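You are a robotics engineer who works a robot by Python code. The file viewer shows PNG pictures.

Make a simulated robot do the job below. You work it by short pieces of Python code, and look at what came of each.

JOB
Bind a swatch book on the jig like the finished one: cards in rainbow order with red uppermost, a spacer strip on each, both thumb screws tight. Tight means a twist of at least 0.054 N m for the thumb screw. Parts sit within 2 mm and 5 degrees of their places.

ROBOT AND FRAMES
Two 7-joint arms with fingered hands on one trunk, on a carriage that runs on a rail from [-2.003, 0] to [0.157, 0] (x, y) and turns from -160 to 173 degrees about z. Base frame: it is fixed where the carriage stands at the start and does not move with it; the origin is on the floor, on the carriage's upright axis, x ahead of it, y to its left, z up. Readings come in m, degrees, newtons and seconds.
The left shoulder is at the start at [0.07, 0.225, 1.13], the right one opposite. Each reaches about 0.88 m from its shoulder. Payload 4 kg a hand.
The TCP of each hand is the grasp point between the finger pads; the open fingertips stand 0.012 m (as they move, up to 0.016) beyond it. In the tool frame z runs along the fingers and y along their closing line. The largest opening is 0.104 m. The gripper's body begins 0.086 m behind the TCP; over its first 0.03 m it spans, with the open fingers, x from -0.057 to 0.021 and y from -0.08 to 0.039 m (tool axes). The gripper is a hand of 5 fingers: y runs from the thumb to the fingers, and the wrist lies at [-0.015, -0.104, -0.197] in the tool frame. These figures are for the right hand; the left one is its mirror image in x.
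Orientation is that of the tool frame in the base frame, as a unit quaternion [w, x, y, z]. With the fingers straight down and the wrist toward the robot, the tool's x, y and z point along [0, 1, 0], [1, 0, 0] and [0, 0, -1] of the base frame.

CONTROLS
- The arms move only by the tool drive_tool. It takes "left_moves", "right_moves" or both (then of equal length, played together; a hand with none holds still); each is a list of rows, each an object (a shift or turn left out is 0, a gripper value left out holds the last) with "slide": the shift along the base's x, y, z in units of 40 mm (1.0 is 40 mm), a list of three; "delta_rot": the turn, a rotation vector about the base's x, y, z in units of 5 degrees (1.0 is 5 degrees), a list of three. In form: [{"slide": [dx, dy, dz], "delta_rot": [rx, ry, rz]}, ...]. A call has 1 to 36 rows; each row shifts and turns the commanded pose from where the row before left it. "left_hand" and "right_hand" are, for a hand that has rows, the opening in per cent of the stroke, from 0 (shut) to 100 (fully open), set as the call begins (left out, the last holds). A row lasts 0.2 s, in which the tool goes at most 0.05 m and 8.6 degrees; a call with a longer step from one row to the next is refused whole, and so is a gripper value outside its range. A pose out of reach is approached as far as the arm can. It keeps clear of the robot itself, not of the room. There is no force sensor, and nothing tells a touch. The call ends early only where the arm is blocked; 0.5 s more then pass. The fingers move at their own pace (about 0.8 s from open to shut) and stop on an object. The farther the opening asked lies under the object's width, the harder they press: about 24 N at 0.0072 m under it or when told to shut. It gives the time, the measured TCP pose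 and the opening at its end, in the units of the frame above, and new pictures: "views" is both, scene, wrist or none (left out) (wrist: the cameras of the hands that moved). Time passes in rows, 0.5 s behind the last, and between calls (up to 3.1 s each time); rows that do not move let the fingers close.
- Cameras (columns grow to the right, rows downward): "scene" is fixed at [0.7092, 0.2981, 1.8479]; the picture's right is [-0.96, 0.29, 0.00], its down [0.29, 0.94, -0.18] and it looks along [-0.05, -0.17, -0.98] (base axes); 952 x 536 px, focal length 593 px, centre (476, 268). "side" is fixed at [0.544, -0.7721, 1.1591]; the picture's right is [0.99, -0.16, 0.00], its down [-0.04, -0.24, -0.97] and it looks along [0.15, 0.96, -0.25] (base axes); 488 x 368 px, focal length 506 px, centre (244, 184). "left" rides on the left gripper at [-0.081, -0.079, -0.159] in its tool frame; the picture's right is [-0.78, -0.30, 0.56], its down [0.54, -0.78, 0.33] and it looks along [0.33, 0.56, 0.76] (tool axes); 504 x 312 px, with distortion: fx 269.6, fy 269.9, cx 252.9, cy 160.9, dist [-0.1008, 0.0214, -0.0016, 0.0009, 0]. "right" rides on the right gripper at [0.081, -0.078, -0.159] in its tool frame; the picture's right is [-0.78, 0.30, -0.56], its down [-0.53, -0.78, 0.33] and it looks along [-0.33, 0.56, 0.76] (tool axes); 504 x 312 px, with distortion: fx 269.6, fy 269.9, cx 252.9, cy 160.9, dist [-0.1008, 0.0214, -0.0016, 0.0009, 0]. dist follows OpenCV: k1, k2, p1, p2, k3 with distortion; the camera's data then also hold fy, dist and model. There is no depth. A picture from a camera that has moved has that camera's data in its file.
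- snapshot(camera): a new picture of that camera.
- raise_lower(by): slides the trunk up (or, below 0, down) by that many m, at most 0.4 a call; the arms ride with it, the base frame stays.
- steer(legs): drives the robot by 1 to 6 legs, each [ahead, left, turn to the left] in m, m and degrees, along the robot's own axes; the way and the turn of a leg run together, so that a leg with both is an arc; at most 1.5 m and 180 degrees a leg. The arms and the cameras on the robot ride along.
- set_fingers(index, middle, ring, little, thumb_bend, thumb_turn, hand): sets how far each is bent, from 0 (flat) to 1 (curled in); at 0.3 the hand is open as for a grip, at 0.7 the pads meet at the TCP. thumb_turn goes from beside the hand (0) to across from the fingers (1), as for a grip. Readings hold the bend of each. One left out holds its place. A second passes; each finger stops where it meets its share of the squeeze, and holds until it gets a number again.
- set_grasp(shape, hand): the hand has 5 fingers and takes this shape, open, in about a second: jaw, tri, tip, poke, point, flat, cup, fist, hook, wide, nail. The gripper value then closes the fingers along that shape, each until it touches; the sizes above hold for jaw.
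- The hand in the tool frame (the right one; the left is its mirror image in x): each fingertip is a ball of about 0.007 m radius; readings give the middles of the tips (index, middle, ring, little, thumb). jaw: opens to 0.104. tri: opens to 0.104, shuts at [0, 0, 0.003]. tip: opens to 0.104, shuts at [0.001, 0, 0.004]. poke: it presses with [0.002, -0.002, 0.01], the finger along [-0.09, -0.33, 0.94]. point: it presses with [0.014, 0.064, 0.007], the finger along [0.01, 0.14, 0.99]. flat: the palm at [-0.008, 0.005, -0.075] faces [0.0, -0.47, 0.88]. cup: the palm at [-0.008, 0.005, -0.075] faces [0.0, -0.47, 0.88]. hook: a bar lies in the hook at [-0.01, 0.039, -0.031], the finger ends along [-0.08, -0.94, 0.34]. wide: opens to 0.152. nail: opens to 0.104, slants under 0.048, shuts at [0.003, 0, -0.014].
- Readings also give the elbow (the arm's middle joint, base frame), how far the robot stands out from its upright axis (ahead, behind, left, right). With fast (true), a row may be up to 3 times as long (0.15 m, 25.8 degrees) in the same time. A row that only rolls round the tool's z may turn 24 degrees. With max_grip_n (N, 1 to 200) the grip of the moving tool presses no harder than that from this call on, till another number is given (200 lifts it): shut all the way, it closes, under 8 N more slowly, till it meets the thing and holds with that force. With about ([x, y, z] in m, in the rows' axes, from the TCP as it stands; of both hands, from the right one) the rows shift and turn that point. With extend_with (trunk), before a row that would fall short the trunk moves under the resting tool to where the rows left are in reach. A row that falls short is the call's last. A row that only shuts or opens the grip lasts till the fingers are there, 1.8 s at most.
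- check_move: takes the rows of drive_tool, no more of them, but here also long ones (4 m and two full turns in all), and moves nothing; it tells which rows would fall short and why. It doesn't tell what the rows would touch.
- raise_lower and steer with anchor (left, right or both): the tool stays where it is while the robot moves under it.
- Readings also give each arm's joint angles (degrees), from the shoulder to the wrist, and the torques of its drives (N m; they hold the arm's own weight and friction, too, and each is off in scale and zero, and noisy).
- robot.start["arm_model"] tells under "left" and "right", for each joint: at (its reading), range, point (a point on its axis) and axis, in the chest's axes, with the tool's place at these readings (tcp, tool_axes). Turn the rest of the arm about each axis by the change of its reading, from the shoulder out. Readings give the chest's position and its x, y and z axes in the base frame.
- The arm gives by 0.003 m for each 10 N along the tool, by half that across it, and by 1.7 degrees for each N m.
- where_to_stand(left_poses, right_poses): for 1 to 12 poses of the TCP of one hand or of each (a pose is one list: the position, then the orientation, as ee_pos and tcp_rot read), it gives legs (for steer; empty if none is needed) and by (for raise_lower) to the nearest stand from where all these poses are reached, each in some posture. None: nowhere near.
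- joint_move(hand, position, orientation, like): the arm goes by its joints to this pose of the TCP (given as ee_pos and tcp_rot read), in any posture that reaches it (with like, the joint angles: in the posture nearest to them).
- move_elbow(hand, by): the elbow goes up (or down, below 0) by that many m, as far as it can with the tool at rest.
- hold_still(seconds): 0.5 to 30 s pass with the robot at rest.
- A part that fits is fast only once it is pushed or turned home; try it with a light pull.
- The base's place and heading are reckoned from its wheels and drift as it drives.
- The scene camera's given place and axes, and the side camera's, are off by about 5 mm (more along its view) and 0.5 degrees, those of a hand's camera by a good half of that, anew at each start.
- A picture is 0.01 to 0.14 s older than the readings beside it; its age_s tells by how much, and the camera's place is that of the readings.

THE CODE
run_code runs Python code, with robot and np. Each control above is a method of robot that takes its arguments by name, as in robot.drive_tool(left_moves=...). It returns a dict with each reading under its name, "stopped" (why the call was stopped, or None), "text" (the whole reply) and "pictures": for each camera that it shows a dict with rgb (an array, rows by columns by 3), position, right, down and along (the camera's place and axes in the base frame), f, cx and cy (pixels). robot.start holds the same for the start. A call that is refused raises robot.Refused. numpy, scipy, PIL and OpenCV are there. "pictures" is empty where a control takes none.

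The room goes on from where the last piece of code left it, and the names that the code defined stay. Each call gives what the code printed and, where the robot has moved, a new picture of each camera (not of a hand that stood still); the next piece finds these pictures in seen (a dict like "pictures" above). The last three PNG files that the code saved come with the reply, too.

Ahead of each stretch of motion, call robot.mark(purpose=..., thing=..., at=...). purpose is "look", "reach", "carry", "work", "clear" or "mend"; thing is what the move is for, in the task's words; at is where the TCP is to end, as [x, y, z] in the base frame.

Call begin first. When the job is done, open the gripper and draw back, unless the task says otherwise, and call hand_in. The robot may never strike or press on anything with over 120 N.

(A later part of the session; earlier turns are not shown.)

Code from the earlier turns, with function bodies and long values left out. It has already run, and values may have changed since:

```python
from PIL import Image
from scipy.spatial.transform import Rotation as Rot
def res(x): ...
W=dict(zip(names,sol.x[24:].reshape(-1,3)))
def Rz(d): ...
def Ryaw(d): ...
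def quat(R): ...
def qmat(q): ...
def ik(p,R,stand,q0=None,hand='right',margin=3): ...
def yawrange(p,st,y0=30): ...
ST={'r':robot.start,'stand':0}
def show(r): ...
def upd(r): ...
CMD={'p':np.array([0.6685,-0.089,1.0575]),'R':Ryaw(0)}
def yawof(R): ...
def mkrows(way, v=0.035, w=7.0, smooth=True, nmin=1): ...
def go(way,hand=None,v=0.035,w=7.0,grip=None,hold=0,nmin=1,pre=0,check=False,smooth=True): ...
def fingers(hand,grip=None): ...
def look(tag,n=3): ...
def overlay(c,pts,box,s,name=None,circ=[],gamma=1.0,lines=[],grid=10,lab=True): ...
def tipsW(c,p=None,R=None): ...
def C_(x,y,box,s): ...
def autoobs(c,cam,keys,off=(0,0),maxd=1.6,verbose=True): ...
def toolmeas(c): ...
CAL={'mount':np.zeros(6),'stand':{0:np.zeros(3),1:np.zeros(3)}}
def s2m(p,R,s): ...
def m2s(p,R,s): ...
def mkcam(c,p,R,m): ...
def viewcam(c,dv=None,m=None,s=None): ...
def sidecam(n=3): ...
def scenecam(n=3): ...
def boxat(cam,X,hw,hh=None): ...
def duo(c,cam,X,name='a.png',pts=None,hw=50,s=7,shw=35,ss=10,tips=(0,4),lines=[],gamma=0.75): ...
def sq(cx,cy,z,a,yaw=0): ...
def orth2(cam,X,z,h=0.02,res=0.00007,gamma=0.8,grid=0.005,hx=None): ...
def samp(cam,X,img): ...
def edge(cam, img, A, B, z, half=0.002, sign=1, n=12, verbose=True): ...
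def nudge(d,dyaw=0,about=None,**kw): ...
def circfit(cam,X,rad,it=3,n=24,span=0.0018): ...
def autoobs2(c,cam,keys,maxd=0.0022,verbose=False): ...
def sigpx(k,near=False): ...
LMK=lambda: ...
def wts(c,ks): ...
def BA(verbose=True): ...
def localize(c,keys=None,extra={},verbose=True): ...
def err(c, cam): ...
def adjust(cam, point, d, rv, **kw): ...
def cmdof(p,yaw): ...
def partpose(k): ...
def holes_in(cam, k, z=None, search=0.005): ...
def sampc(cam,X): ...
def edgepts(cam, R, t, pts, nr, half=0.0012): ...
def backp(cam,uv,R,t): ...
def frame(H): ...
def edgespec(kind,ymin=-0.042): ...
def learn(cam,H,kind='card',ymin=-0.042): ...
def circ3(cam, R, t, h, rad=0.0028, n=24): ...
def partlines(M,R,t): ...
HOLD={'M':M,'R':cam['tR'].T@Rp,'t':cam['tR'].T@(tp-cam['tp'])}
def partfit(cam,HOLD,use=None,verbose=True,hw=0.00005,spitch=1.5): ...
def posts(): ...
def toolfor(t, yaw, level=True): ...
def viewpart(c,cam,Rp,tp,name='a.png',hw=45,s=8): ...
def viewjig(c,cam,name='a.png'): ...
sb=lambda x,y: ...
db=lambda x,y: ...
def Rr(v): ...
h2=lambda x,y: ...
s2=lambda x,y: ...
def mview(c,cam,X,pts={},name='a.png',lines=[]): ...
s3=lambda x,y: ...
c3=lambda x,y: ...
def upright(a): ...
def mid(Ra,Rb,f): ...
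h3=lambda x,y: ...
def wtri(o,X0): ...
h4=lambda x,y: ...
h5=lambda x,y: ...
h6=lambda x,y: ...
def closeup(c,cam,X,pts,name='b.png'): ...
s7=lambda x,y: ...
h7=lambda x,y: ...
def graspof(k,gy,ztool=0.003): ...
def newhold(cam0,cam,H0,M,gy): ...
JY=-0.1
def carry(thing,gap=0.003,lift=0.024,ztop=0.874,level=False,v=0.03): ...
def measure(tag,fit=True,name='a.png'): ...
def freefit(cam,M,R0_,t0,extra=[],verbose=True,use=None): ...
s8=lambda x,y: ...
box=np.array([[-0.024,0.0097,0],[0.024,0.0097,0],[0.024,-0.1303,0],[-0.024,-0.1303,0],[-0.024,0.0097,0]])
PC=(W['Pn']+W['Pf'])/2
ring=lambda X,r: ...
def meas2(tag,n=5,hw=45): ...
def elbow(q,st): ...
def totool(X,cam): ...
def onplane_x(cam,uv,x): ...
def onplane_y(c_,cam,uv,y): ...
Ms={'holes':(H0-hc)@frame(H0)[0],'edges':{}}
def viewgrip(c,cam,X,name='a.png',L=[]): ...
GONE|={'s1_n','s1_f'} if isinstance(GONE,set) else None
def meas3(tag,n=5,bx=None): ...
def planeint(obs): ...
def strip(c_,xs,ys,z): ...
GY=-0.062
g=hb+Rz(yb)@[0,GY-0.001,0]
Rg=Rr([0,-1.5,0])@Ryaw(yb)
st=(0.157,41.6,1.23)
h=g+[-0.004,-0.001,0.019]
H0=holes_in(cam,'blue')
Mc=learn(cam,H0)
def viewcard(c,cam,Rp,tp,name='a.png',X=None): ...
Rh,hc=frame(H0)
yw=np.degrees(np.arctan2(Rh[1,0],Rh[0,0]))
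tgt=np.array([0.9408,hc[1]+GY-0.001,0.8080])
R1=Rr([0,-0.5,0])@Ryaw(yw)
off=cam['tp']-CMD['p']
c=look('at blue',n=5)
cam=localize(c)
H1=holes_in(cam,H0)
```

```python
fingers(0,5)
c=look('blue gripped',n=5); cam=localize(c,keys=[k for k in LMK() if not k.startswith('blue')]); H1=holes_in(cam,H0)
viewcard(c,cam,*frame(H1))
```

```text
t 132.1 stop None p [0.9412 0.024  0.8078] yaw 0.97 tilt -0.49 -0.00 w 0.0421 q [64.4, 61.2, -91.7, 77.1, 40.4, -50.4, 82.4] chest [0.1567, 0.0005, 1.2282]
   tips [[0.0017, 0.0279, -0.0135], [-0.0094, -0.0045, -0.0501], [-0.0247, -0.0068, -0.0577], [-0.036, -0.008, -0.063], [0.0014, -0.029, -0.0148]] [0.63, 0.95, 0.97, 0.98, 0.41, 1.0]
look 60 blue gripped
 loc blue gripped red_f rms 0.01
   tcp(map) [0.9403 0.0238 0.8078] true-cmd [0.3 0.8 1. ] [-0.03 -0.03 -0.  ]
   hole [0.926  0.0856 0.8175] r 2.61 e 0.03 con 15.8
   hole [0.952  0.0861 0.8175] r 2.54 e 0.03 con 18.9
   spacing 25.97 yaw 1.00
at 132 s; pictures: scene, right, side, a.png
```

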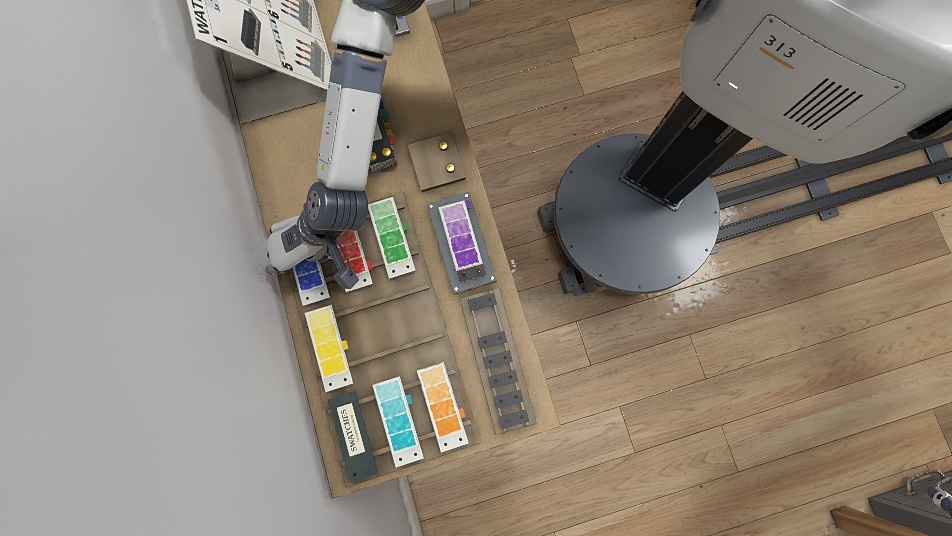

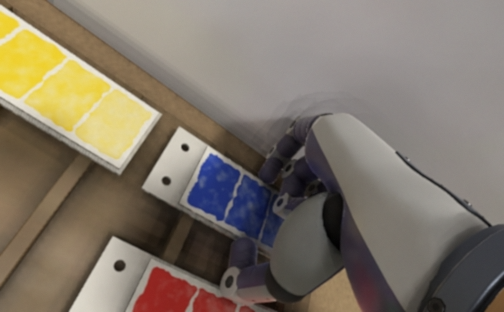

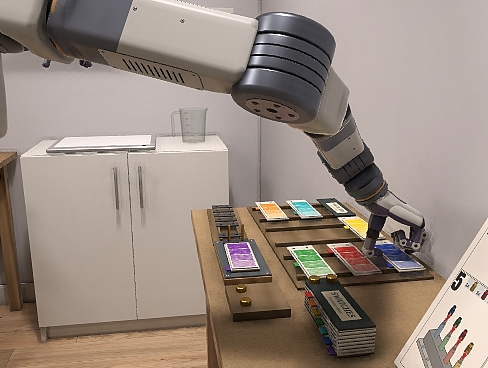

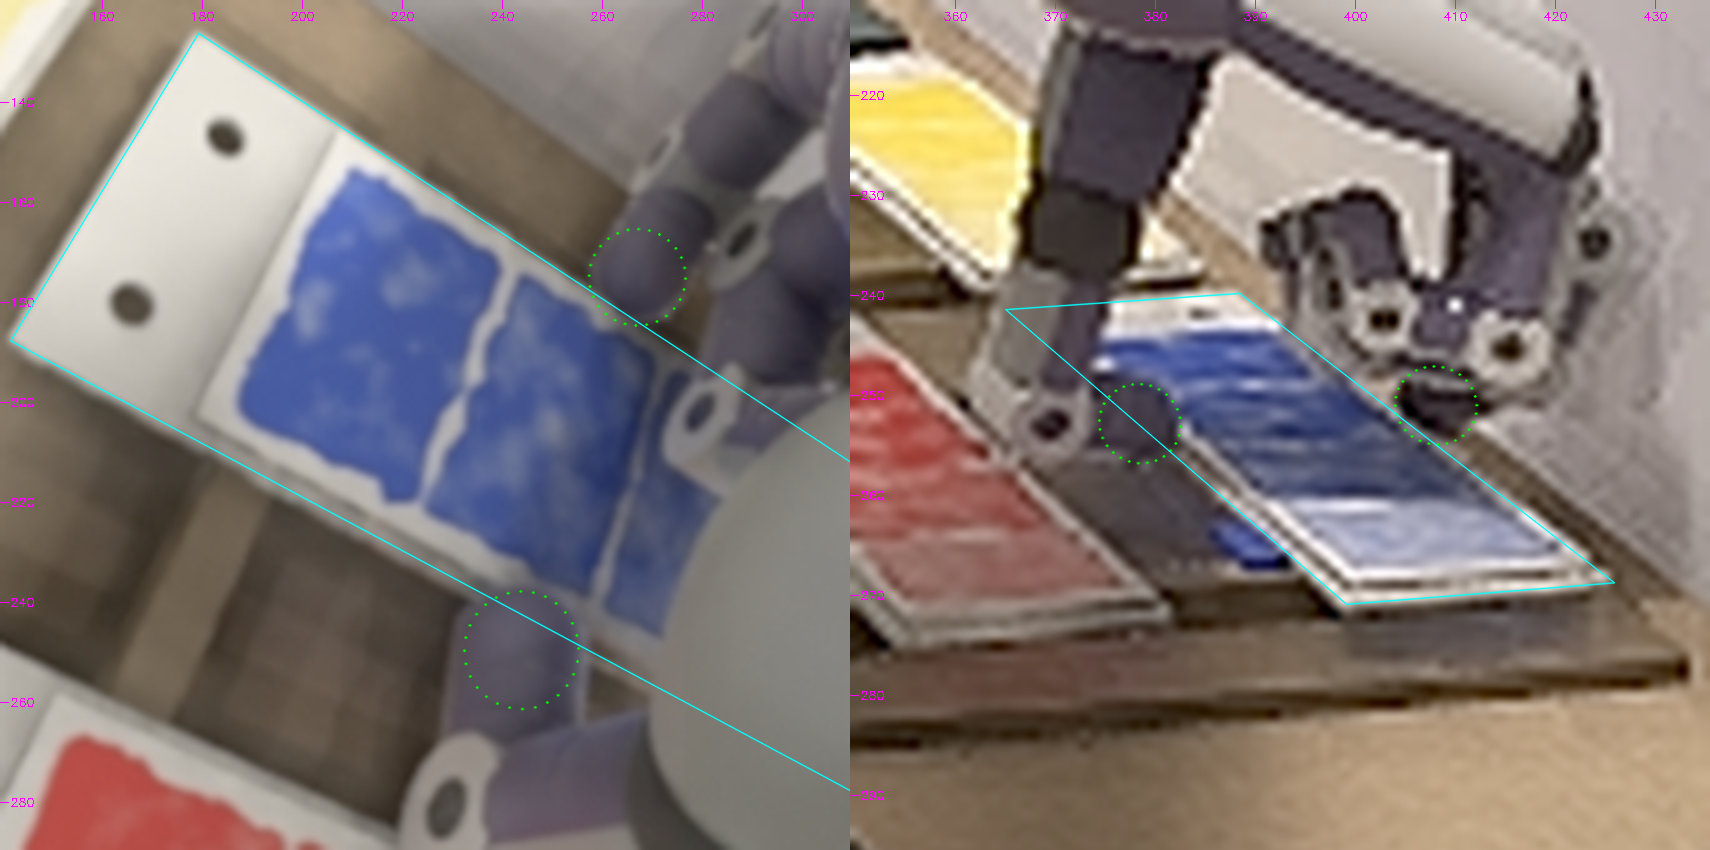

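```python
def sethold(cam,H1,M_,th):
    R1_,t1_=frame(H1); HOLD.clear(); HOLD.update(M=M_,R=cam['tR'].T@R1_,t=cam['tR'].T@(t1_-cam['tp']),th=th,tips=np.array(ST['r']['right_fingertips'])[[0,4]]); print('   hold',HOLD['t'])
sethold(cam,H1,Mc,0.0022); GONE|={'blue_n','blue_f'}
BIAS=np.array([-0.0004,0.0010,0.0007])
def overposts(gap,level=True):
    pt,Rt=toolfor(PC+[0,0,HOLD['th']+gap],JY,level); pc,Rc=m2s(pt,Rt,CAL['stand'][ST['stand']]); return pc-BIAS,Rc
pc,Rc=overposts(0.006)
robot.mark(purpose='carry',thing='blue card',at=[float(x) for x in pc])
p=CMD['p'].copy(); go((p+[-0.001,0,0.016],CMD['R']),v=0.008,smooth=False)
print(ST['r']['right_fingertips'])
if ST['r']['right_width']>0.037:
    go([(p+[-0.03,0.004,0.04],Rc),((p+pc)/2*[1,1,0]+[0,0,0.868],Rc),(pc+[0.004,0,0.011],Rc),(pc+[0,0,0.005],Rc),(pc,Rc)],v=0.036)
    print(ST['r']['right_fingertips'])
def meas4(tag,n=5):
    c=look(tag,n=n); cam=localize(c)
    Rp,tp=cam['tR']@HOLD['R'],cam['tp']+cam['tR']@HOLD['t']; print('   as held',np.round(1000*(tp-PC),2),np.round(Rot.from_matrix(Rp).as_rotvec(degrees=True),2))
    Rq,tq=freefit(cam,HOLD['M'],Rp,tp); print('   as seen',np.round(1000*(tq-PC),2))
    viewcard(c,cam,Rp,tp); return c,cam,Rp,tp,Rq,tq
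c,cam,Rp,tp,Rq,tq=meas4('blue over posts')
```

```text
hold [ 0.062  -0.0002 -0.0098]
t 133.2 stop None p [0.9398 0.0242 0.8244] yaw 0.97 tilt -0.49 -0.00 w 0.0421 q [65.5, 62.4, -91.0, 79.2, 41.2, -52.3, 81.4] chest [0.157, 0.0005, 1.2281]
   rows 3 meas-cmd mm [0.7497 1.0404 1.6192]
[[0.0011, 0.0276, -0.0126], [-0.0089, -0.0029, -0.0569], [-0.0253, -0.0048, -0.0637], [-0.0374, -0.0068, -0.0687], [0.0014, -0.029, -0.0148]]
t 135.9 stop None p [0.6694 0.063  0.8533] yaw -0.00 tilt -0.65 0.16 w 0.0421 q [61.5, 62.6, -96.3, 129.1, 24.8, -91.2, 117.5] chest [0.1571, -0.0006, 1.2283]
   rows 12 meas-cmd mm [ 0.816  -0.9082  0.2399]
[[0.0011, 0.0276, -0.0126], [-0.0089, -0.0029, -0.0569], [-0.0253, -0.0048, -0.0637], [-0.0374, -0.0068, -0.0687], [0.0014, -0.029, -0.0148]]
look 61 blue over posts
 loc blue over posts green_f green_n j_lf j_ln red_f red_n s0_f s0_n rms 0.05
   tcp(map) [0.6682 0.0633 0.853 ] true-cmd [-0.3 -0.5 -0. ] [ 0.09 -0.1   0.21]
   as held [-0.17 -1.51  7.56] [ 0.09 -0.1   0.11]
   part at [0.668  0.1255 0.8603] rot [-2.72  1.31 -0.51] [] ['2.55/0.05', '2.69/0.02']
   as seen [-0.05 -1.4   4.93]
at 136 s; pictures: scene, right, side, a.png
```

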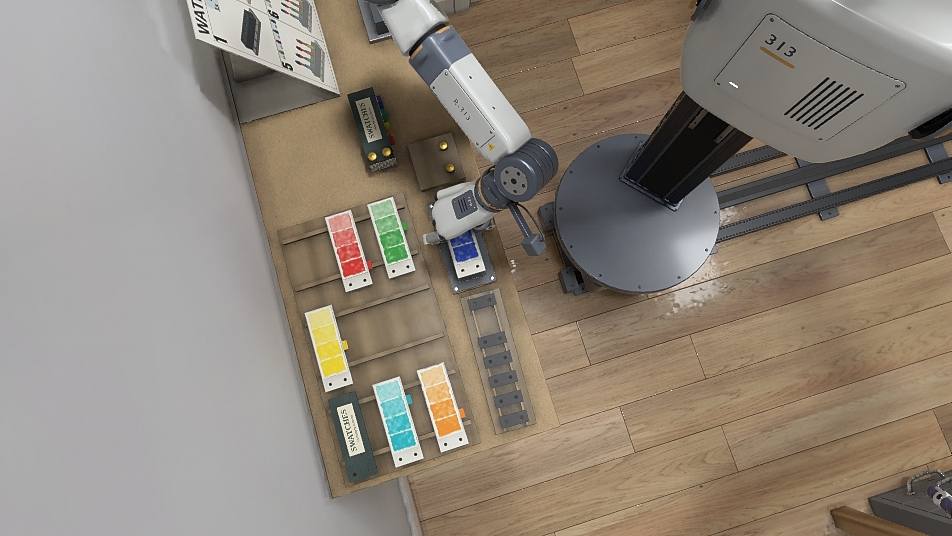

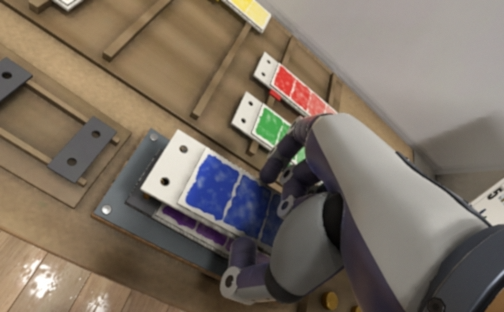

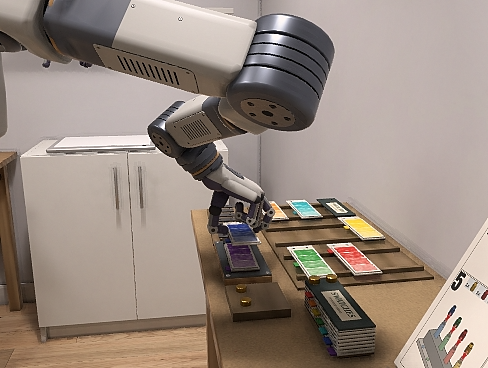

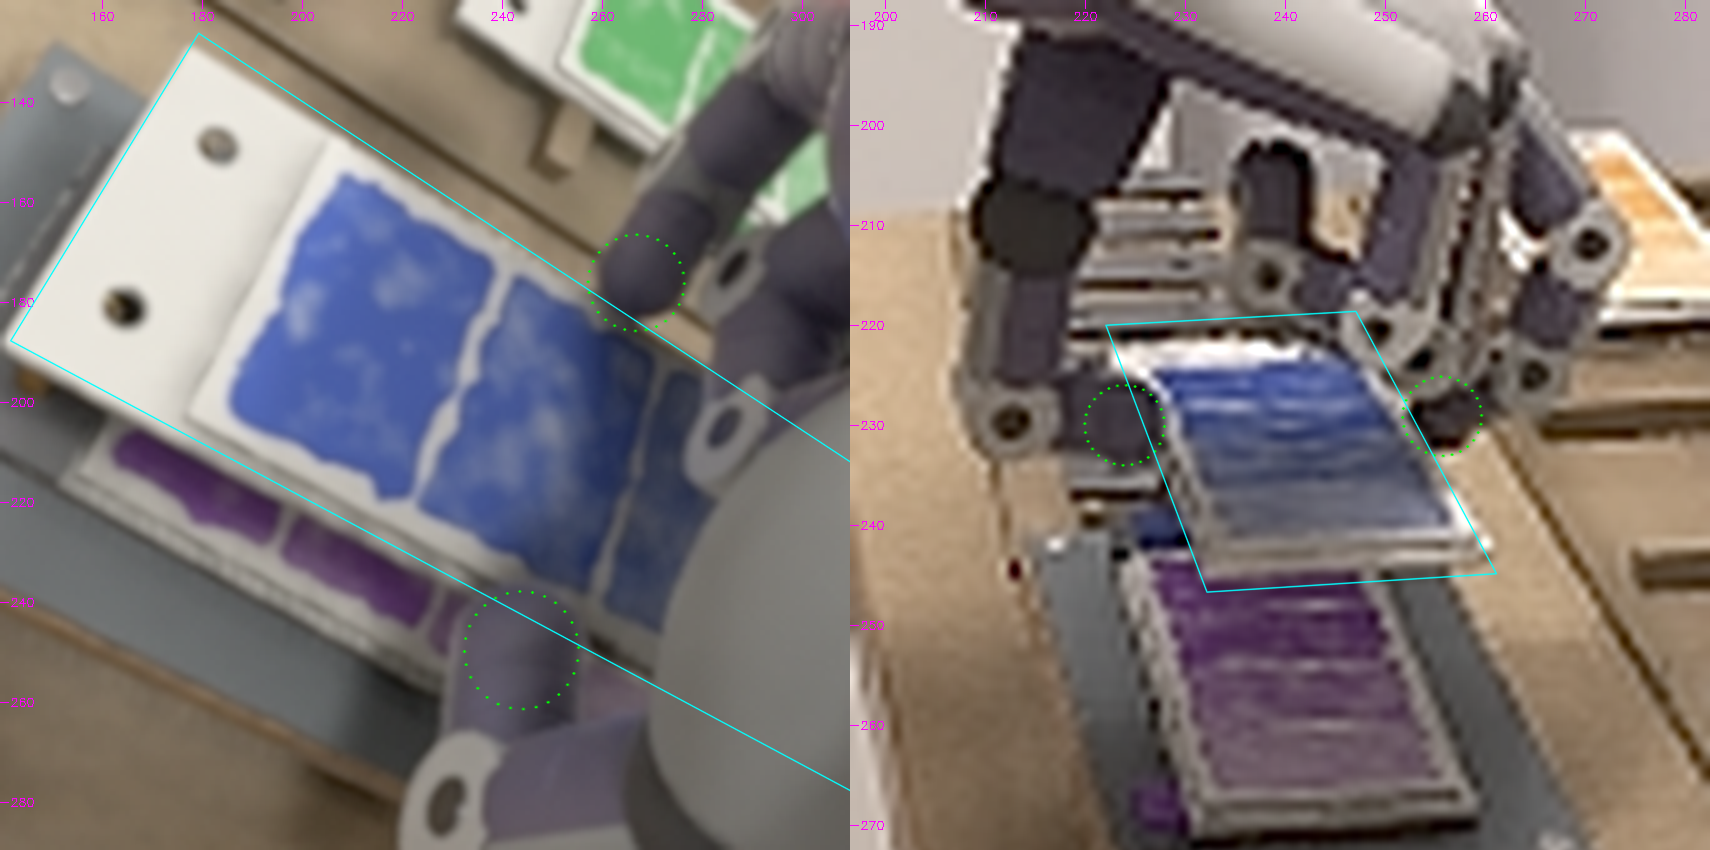

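```python
HOLD['R']=cam['tR'].T@Rq; HOLD['t']=cam['tR'].T@(tq-cam['tp'])
p=CMD['p'].copy(); go([(p+[0.0001,0.0008,-0.001],CMD['R']),(p+[0.0001,0.0008,-0.009],CMD['R'])],nmin=4)
c,cam,Rp,tp,Rq,tq=meas4('blue entered')
```

```text
t 137.0 stop None p [0.6684 0.0661 0.8445] yaw 0.00 tilt -0.49 0.00 w 0.0417 q [60.5, 61.7, -96.6, 127.9, 24.0, -90.8, 117.9] chest [0.1572, -0.0006, 1.2283]
   rows 4 meas-cmd mm [-0.284   1.3918  0.4399]
look 62 blue entered
 loc blue entered green_f green_n j_lf j_ln red_f red_n s0_f s0_n rms 0.08
   tcp(map) [0.6676 0.0653 0.8442] true-cmd [-1.1  0.7  0.1] [-0.    0.03  0.23]
   as held [-0.67  0.62 -4.  ] [-2.81  1.44 -0.49]
   part at [0.6678 0.1272 0.8501] rot [-4.34  6.07 -0.51] [] ['3.41/0.47', '2.91/0.43']
   as seen [-0.28  0.37 -5.24]
at 137 s; pictures: scene, right, side, a.png
```

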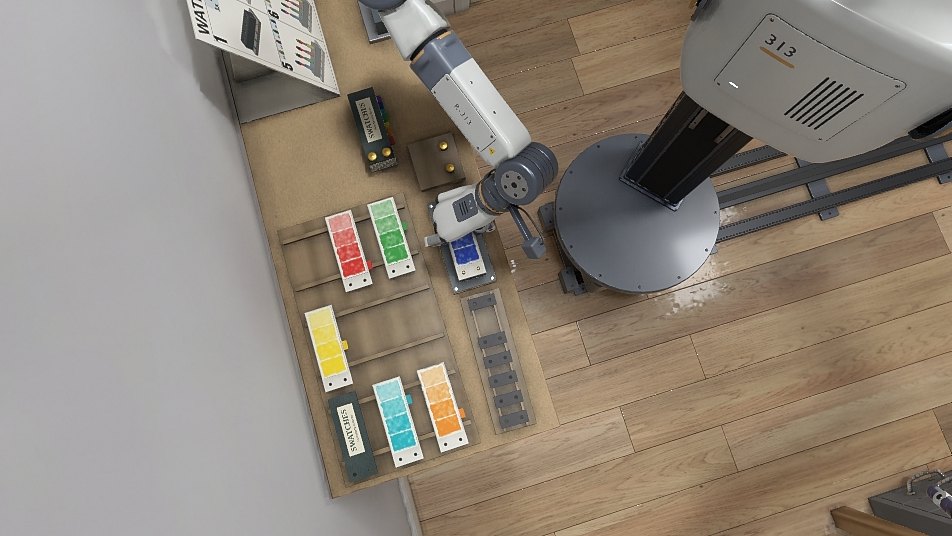

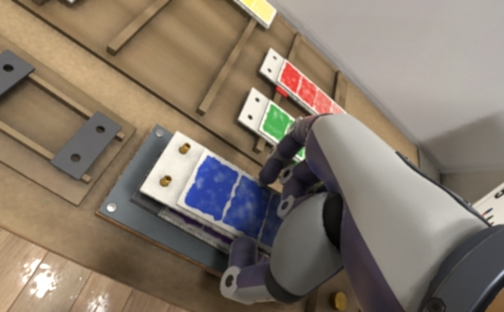

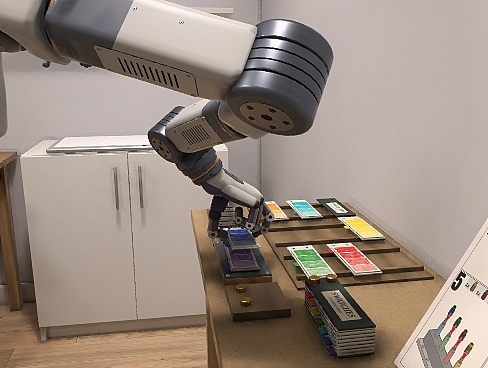

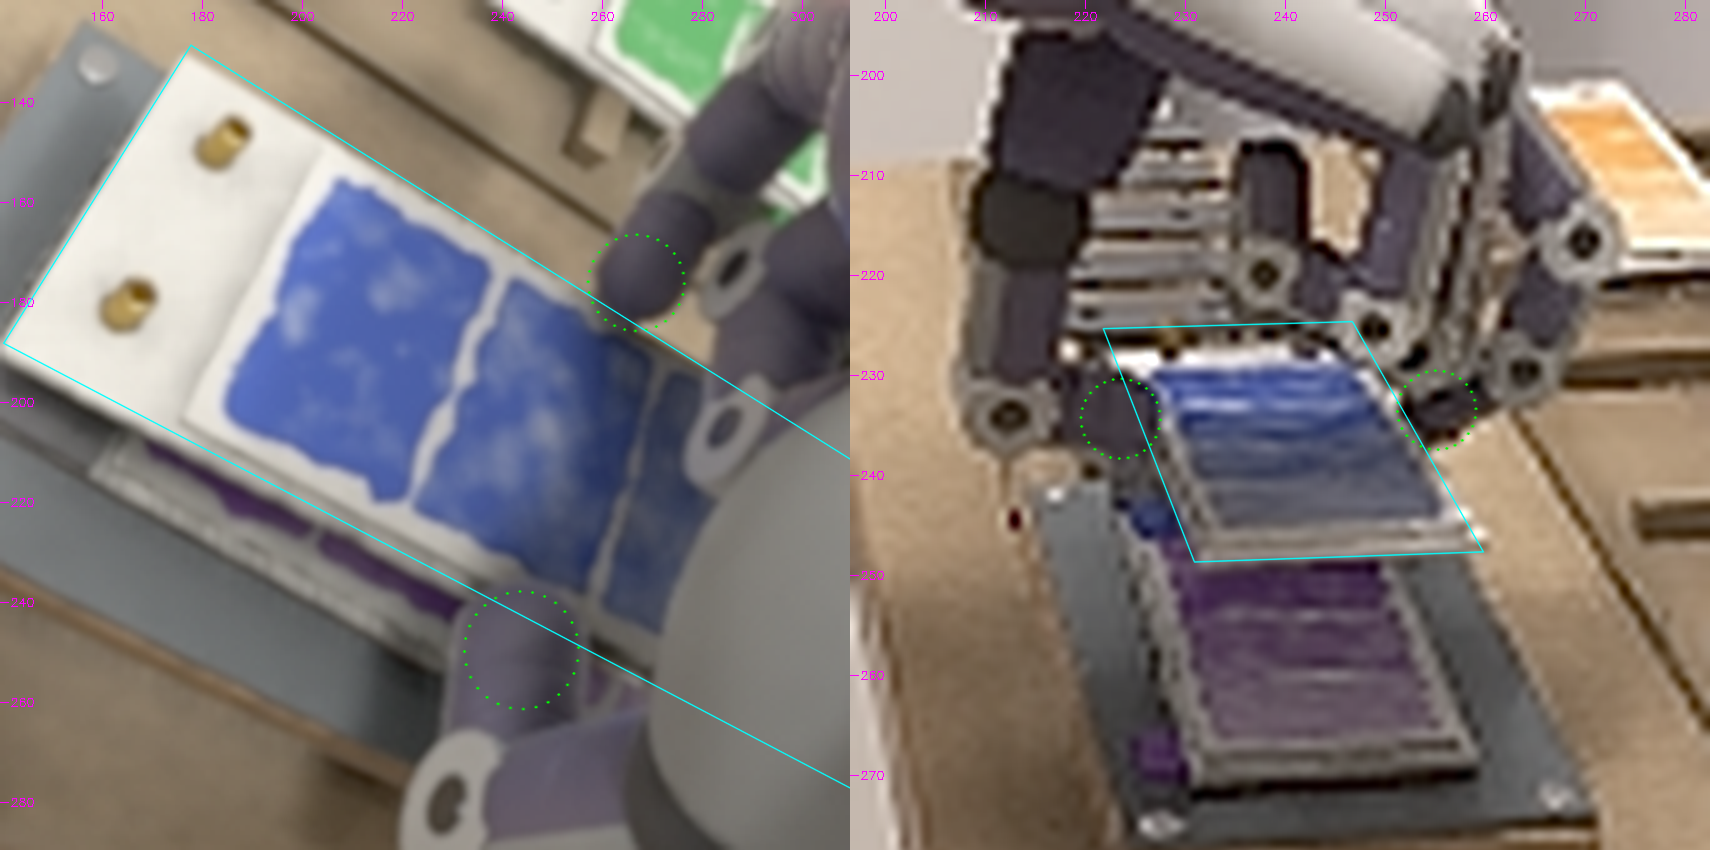

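```python
p=CMD['p']+[0.0003,-0.0006,-0.027]
robot.mark(purpose='carry',thing='blue card',at=[float(x) for x in p])
go((p,CMD['R']),nmin=5)
def tospacer(k,first=[],z=0.8072,pre=2):
    hc,yw=partpose(k); g=hc+Rz(yw)@np.array([0.0006,-0.0012,0]); g[2]=z; pc,Rc=cmdof(g,yw); pc=pc-np.array([0.0,0.0009,0.0006])
    robot.mark(purpose='reach',thing='spacer strip',at=[float(x) for x in pc])
    go(first+[(pc+[0,-0.012,0.036],Rc),(pc+[0,0,0.016],Rc),(pc+[0,0,0.007],Rc),(pc,Rc)],hand=52,pre=pre,v=0.036)
    c=look('at '+k,n=5); cam=localize(c); print('   off mm',np.round(1000*(cam['tp']-g),2)); H0=holes_in(cam,k); return c,cam,H0
robot.mark(purpose='clear',thing='blue card',at=[float(x) for x in p+[0,0,0.03]])
go((p+[0,0,0.026],CMD['R']),hand=52,pre=2,v=0.015)
c,cam,H0=tospacer('s2',[(p+[0,0.04,0.04],CMD['R']),([0.667,0.17,0.858],CMD['R'])],pre=0)
viewgrip(c,cam,H0.mean(0))
```

```text
t 138.5 stop None p [0.6696 0.0646 0.8187] yaw 0.00 tilt -0.65 0.00 w 0.0404 q [57.7, 60.5, -97.5, 124.6, 21.0, -88.3, 119.1] chest [0.1571, -0.0006, 1.2283]
   rows 5 meas-cmd mm [0.616  0.4918 1.6399]
t 140.3 stop None p [0.6695 0.0655 0.8451] yaw 0.00 tilt -0.65 0.00 w 0.0541 q [59.6, 61.9, -95.4, 127.8, 23.8, -90.7, 117.3] chest [0.157, -0.0006, 1.2283]
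   rows 4 meas-cmd mm [0.516  1.3918 2.0399]
t 142.7 stop None p [0.6675 0.2475 0.8074] yaw -1.78 tilt -0.08 0.08 w 0.0541 q [62.2, 30.3, -92.9, 96.8, 30.1, -92.8, 116.8] chest [0.1572, -0.0006, 1.2286]
   rows 10 meas-cmd mm [0.0585 1.3431 0.8   ]
look 63 at s2
 loc at s2 red_f red_n s2_f s2_n s3_f s3_n s4_f s4_n s5_f s5_n s6_f s6_n yellow_f yellow_n rms 0.10
   tcp(map) [0.6672 0.2469 0.8066] true-cmd [-0.2  0.8 -0. ] [0.03 0.   0.03]
   off mm [-0.21 -0.1  -0.62]
   hole [0.6539 0.2486 0.8164] r 2.71 e 0.05 con 2.2
   hole [0.68   0.2478 0.8164] r 2.76 e 0.10 con 1.5
   spacing 26.06 yaw -1.89
at 143 s; pictures: scene, right, side, a.png
```

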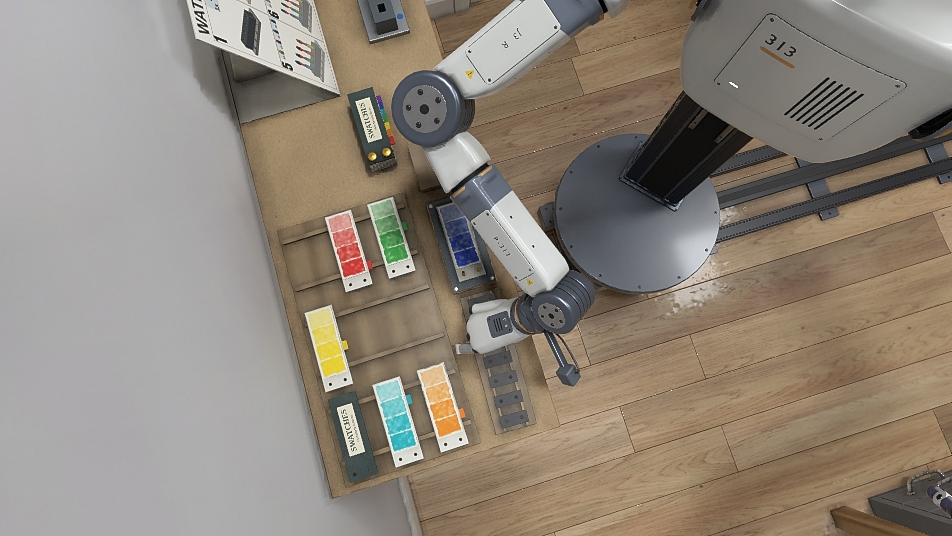

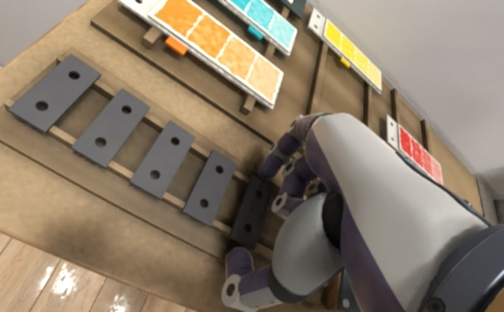

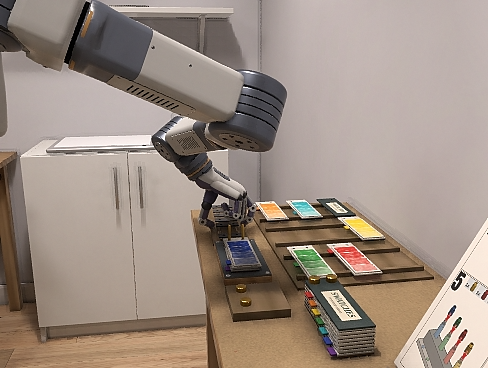

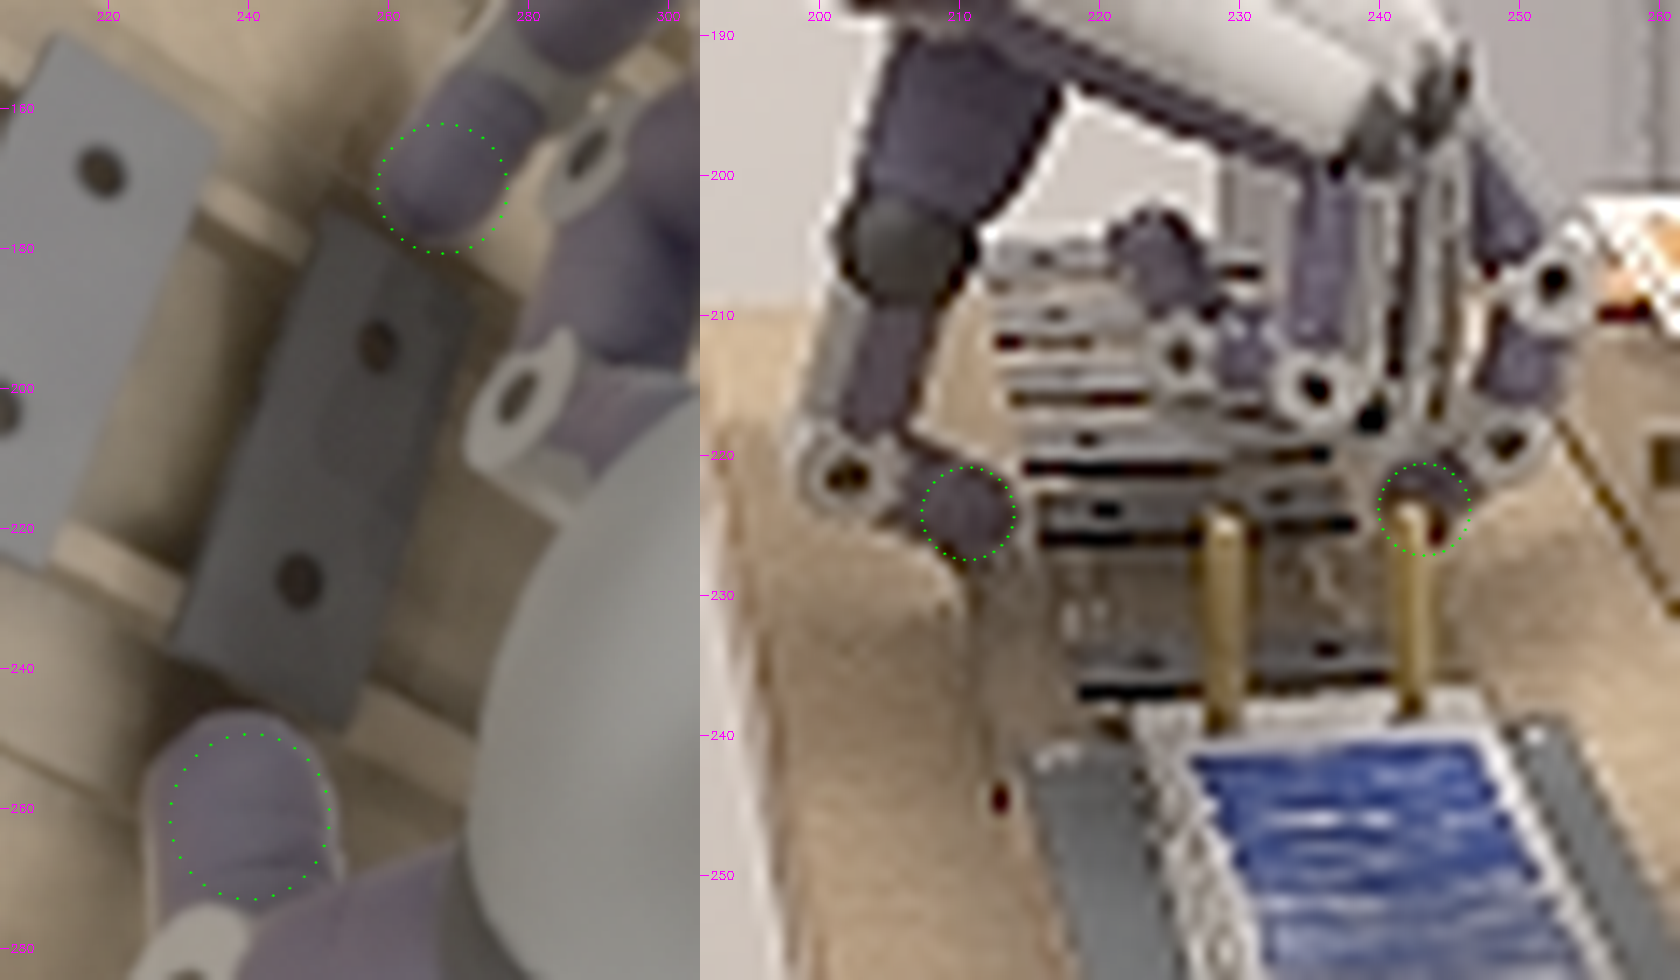

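```python
def viewstack(name='b.png',n=8):
    sd=sidecam(n); sc=scenecam(n); pts={k:W[k] for k in('Pn','Pf')}
    a=overlay(sd,pts,(212,212,276,280),12,None,gamma=0.8,lab=False); b=overlay(sc,pts,(425,195,500,297),8,None,gamma=0.7,lab=False)
    Image.fromarray(np.hstack([a,b])).save(name); return sd,sc
sd,sc=viewstack()
fingers(0,5)
c=look('s2 gripped',n=5); cam=localize(c,keys=[k for k in LMK() if not k.startswith('s2')]); H1=holes_in(cam,H0)
```

```text
t 143.8 stop None p [0.6677 0.2481 0.8082] yaw -1.78 tilt -0.08 0.08 w 0.0417 q [62.2, 30.3, -92.9, 96.8, 30.1, -92.8, 116.8] chest [0.1571, -0.0006, 1.2286]
   tips [[0.0009, 0.0274, -0.0136], [-0.0088, -0.0046, -0.0502], [-0.0255, -0.0062, -0.0577], [-0.0362, -0.0081, -0.0639], [0.0011, -0.0288, -0.0137]] [0.63, 0.95, 0.96, 0.98, 0.41, 1.0]
look 64 s2 gripped
 loc s2 gripped red_f red_n s3_f s3_n s4_f s4_n s5_f s5_n s6_f s6_n yellow_f yellow_n rms 0.10
   tcp(map) [0.6675 0.2469 0.8071] true-cmd [0.1 0.8 0.5] [ 0.06 -0.02  0.03]
   hole [0.6545 0.2485 0.8164] r 2.74 e 0.04 con 2.0
   hole [0.6806 0.2477 0.8164] r 2.84 e 0.19 con 1.0
   spacing 26.12 yaw -1.60
at 144 s; pictures: scene, right, side, b.png
```

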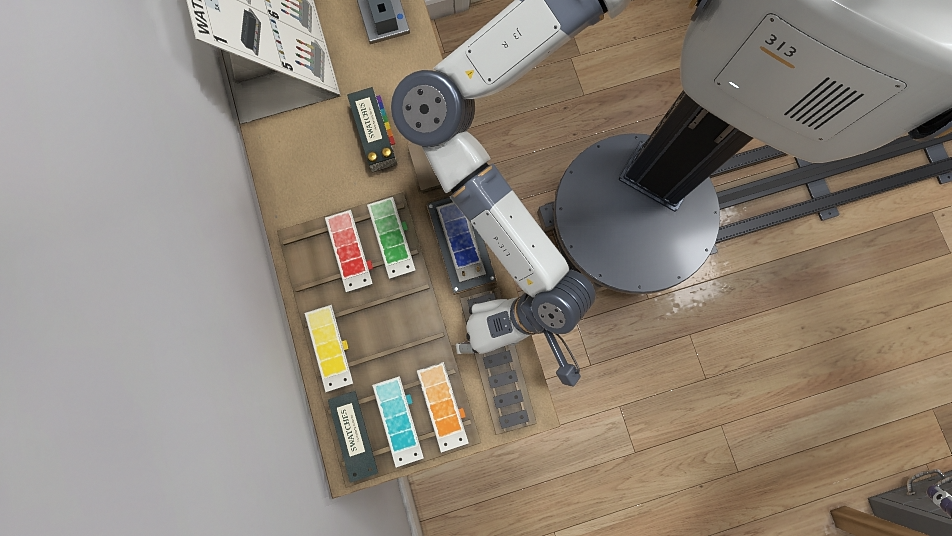

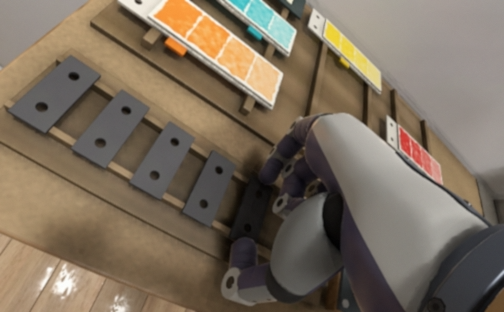

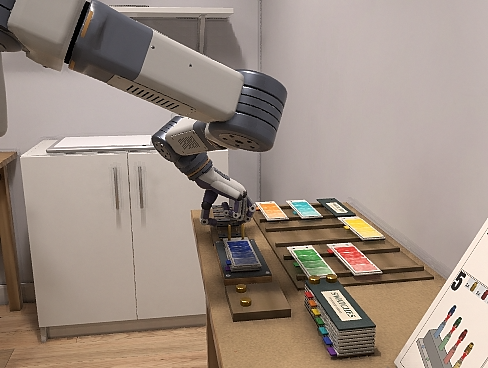

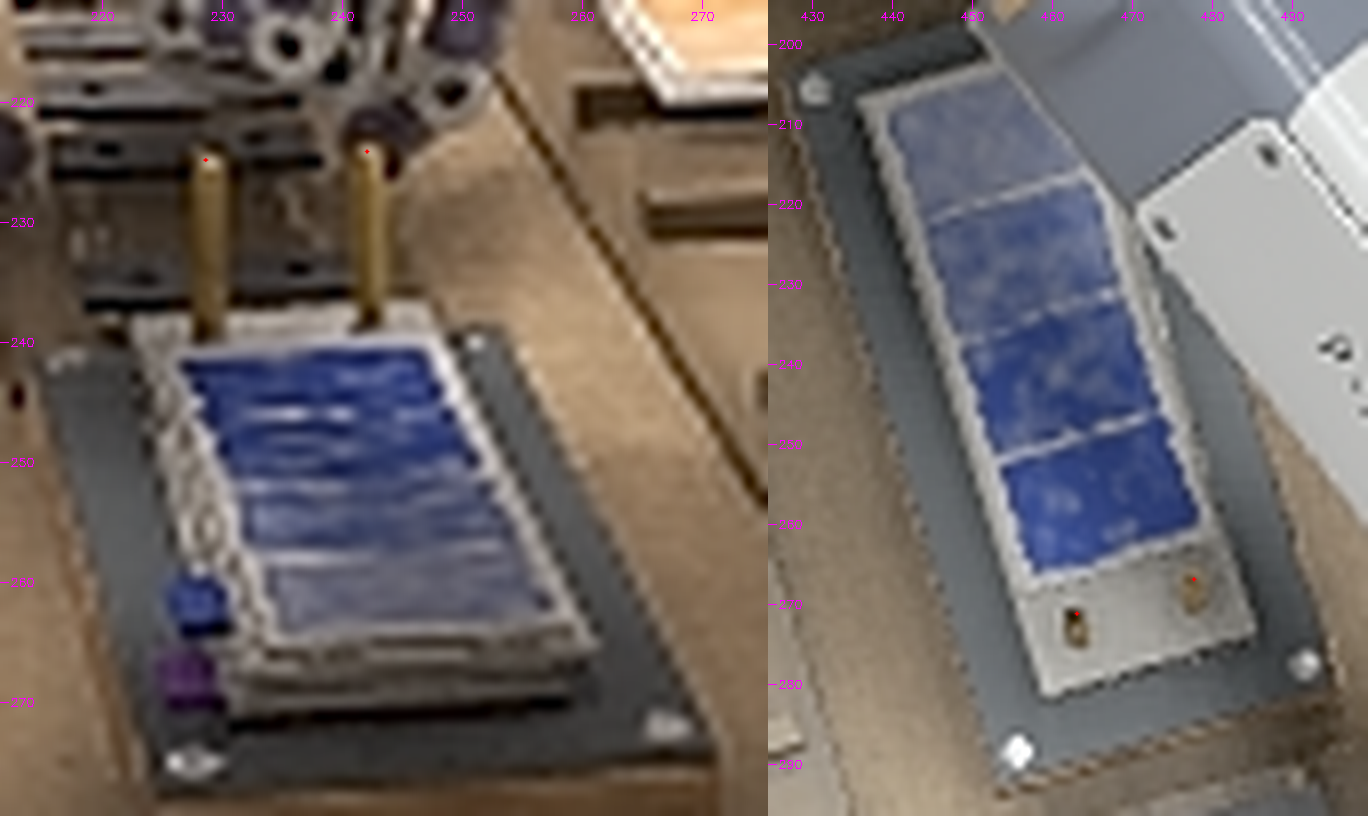

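```python
H1[1]=H1[0]+(H0[1]-H0[0])*0.5+(H1[1]-H1[0])*0.5
sethold(cam,H1,Ms,0.002); GONE|={'s2_n','s2_f'}
pc,Rc=overposts(0.022,False)
robot.mark(purpose='carry',thing='spacer strip',at=[float(x) for x in overposts(-0.019,False)[0]])
p=CMD['p'].copy()
go([(p+[0,0,0.006],CMD['R']),(p+[0,0,0.016],CMD['R']),(p+[0,-0.025,0.045],Rc),(pc+[0,0.018,0.004],Rc),(pc,Rc)],v=0.03)
print(ST['r']['right_fingertips'],HOLD['tips'])
c,cam,Rp,tp=meas3('s2 above posts')
def posttops(cam,r=0.0024):
    out=[]
    for k in('Pn','Pf'):
        bx=boxat(cam,W[k],9); out.append(np.vstack([overlay(cam,{},bx,20,None,gamma=0.6,grid=5),overlay(cam,{k:W[k]},bx,20,None,gamma=0.6,grid=5,lines=[ring(W[k],r)],lab=False)]))
    return np.hstack(out)
Image.fromarray(posttops(cam)).save('b.png')
```

```text
hold [ 0.0012 -0.     -0.0093]
t 146.0 stop None p [0.6692 0.1252 0.87  ] yaw -0.00 tilt -0.08 0.24 w 0.0412 q [64.4, 52.7, -92.5, 123.2, 30.6, -96.0, 116.1] chest [0.1567, -0.0005, 1.2304]
   rows 9 meas-cmd mm [0.6847 0.445  0.6977]
[[0.0018, 0.0286, -0.0131], [-0.0086, -0.003, -0.0573], [-0.0246, -0.0063, -0.0638], [-0.0371, -0.0055, -0.0693], [0.0011, -0.0288, -0.0137]] [[ 0.0009  0.0274 -0.0136]
 [ 0.0011 -0.0288 -0.0137]]
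look 65 s2 above posts
 loc s2 above posts j_lf j_ln red_f red_n s0_f s0_n s3_f s3_n rms 0.06
   tcp(map) [0.6686 0.1252 0.8708] true-cmd [0.1 0.6 1.4] [ 0.15 -0.1   0.24]
   as held [ 0.5  -0.46 24.75] [ 0.09 -0.08  0.14]
   holes seen-held [[-0.89, 0.85], [-1.0, 1.19]] ['2.47/0.15/2.7', '2.57/0.12/8.4']
   edge left [1.  1.  0.9 0.5 0.4 0.6 0.4 1.5 1.4 1.3 1.3 1.3]
   edge right [0.1 0.4 0.3 0.2 0.3 0.3 0.5 0.5 0.6]
at 146 s; pictures: scene, right, side, a.png, b.png
```

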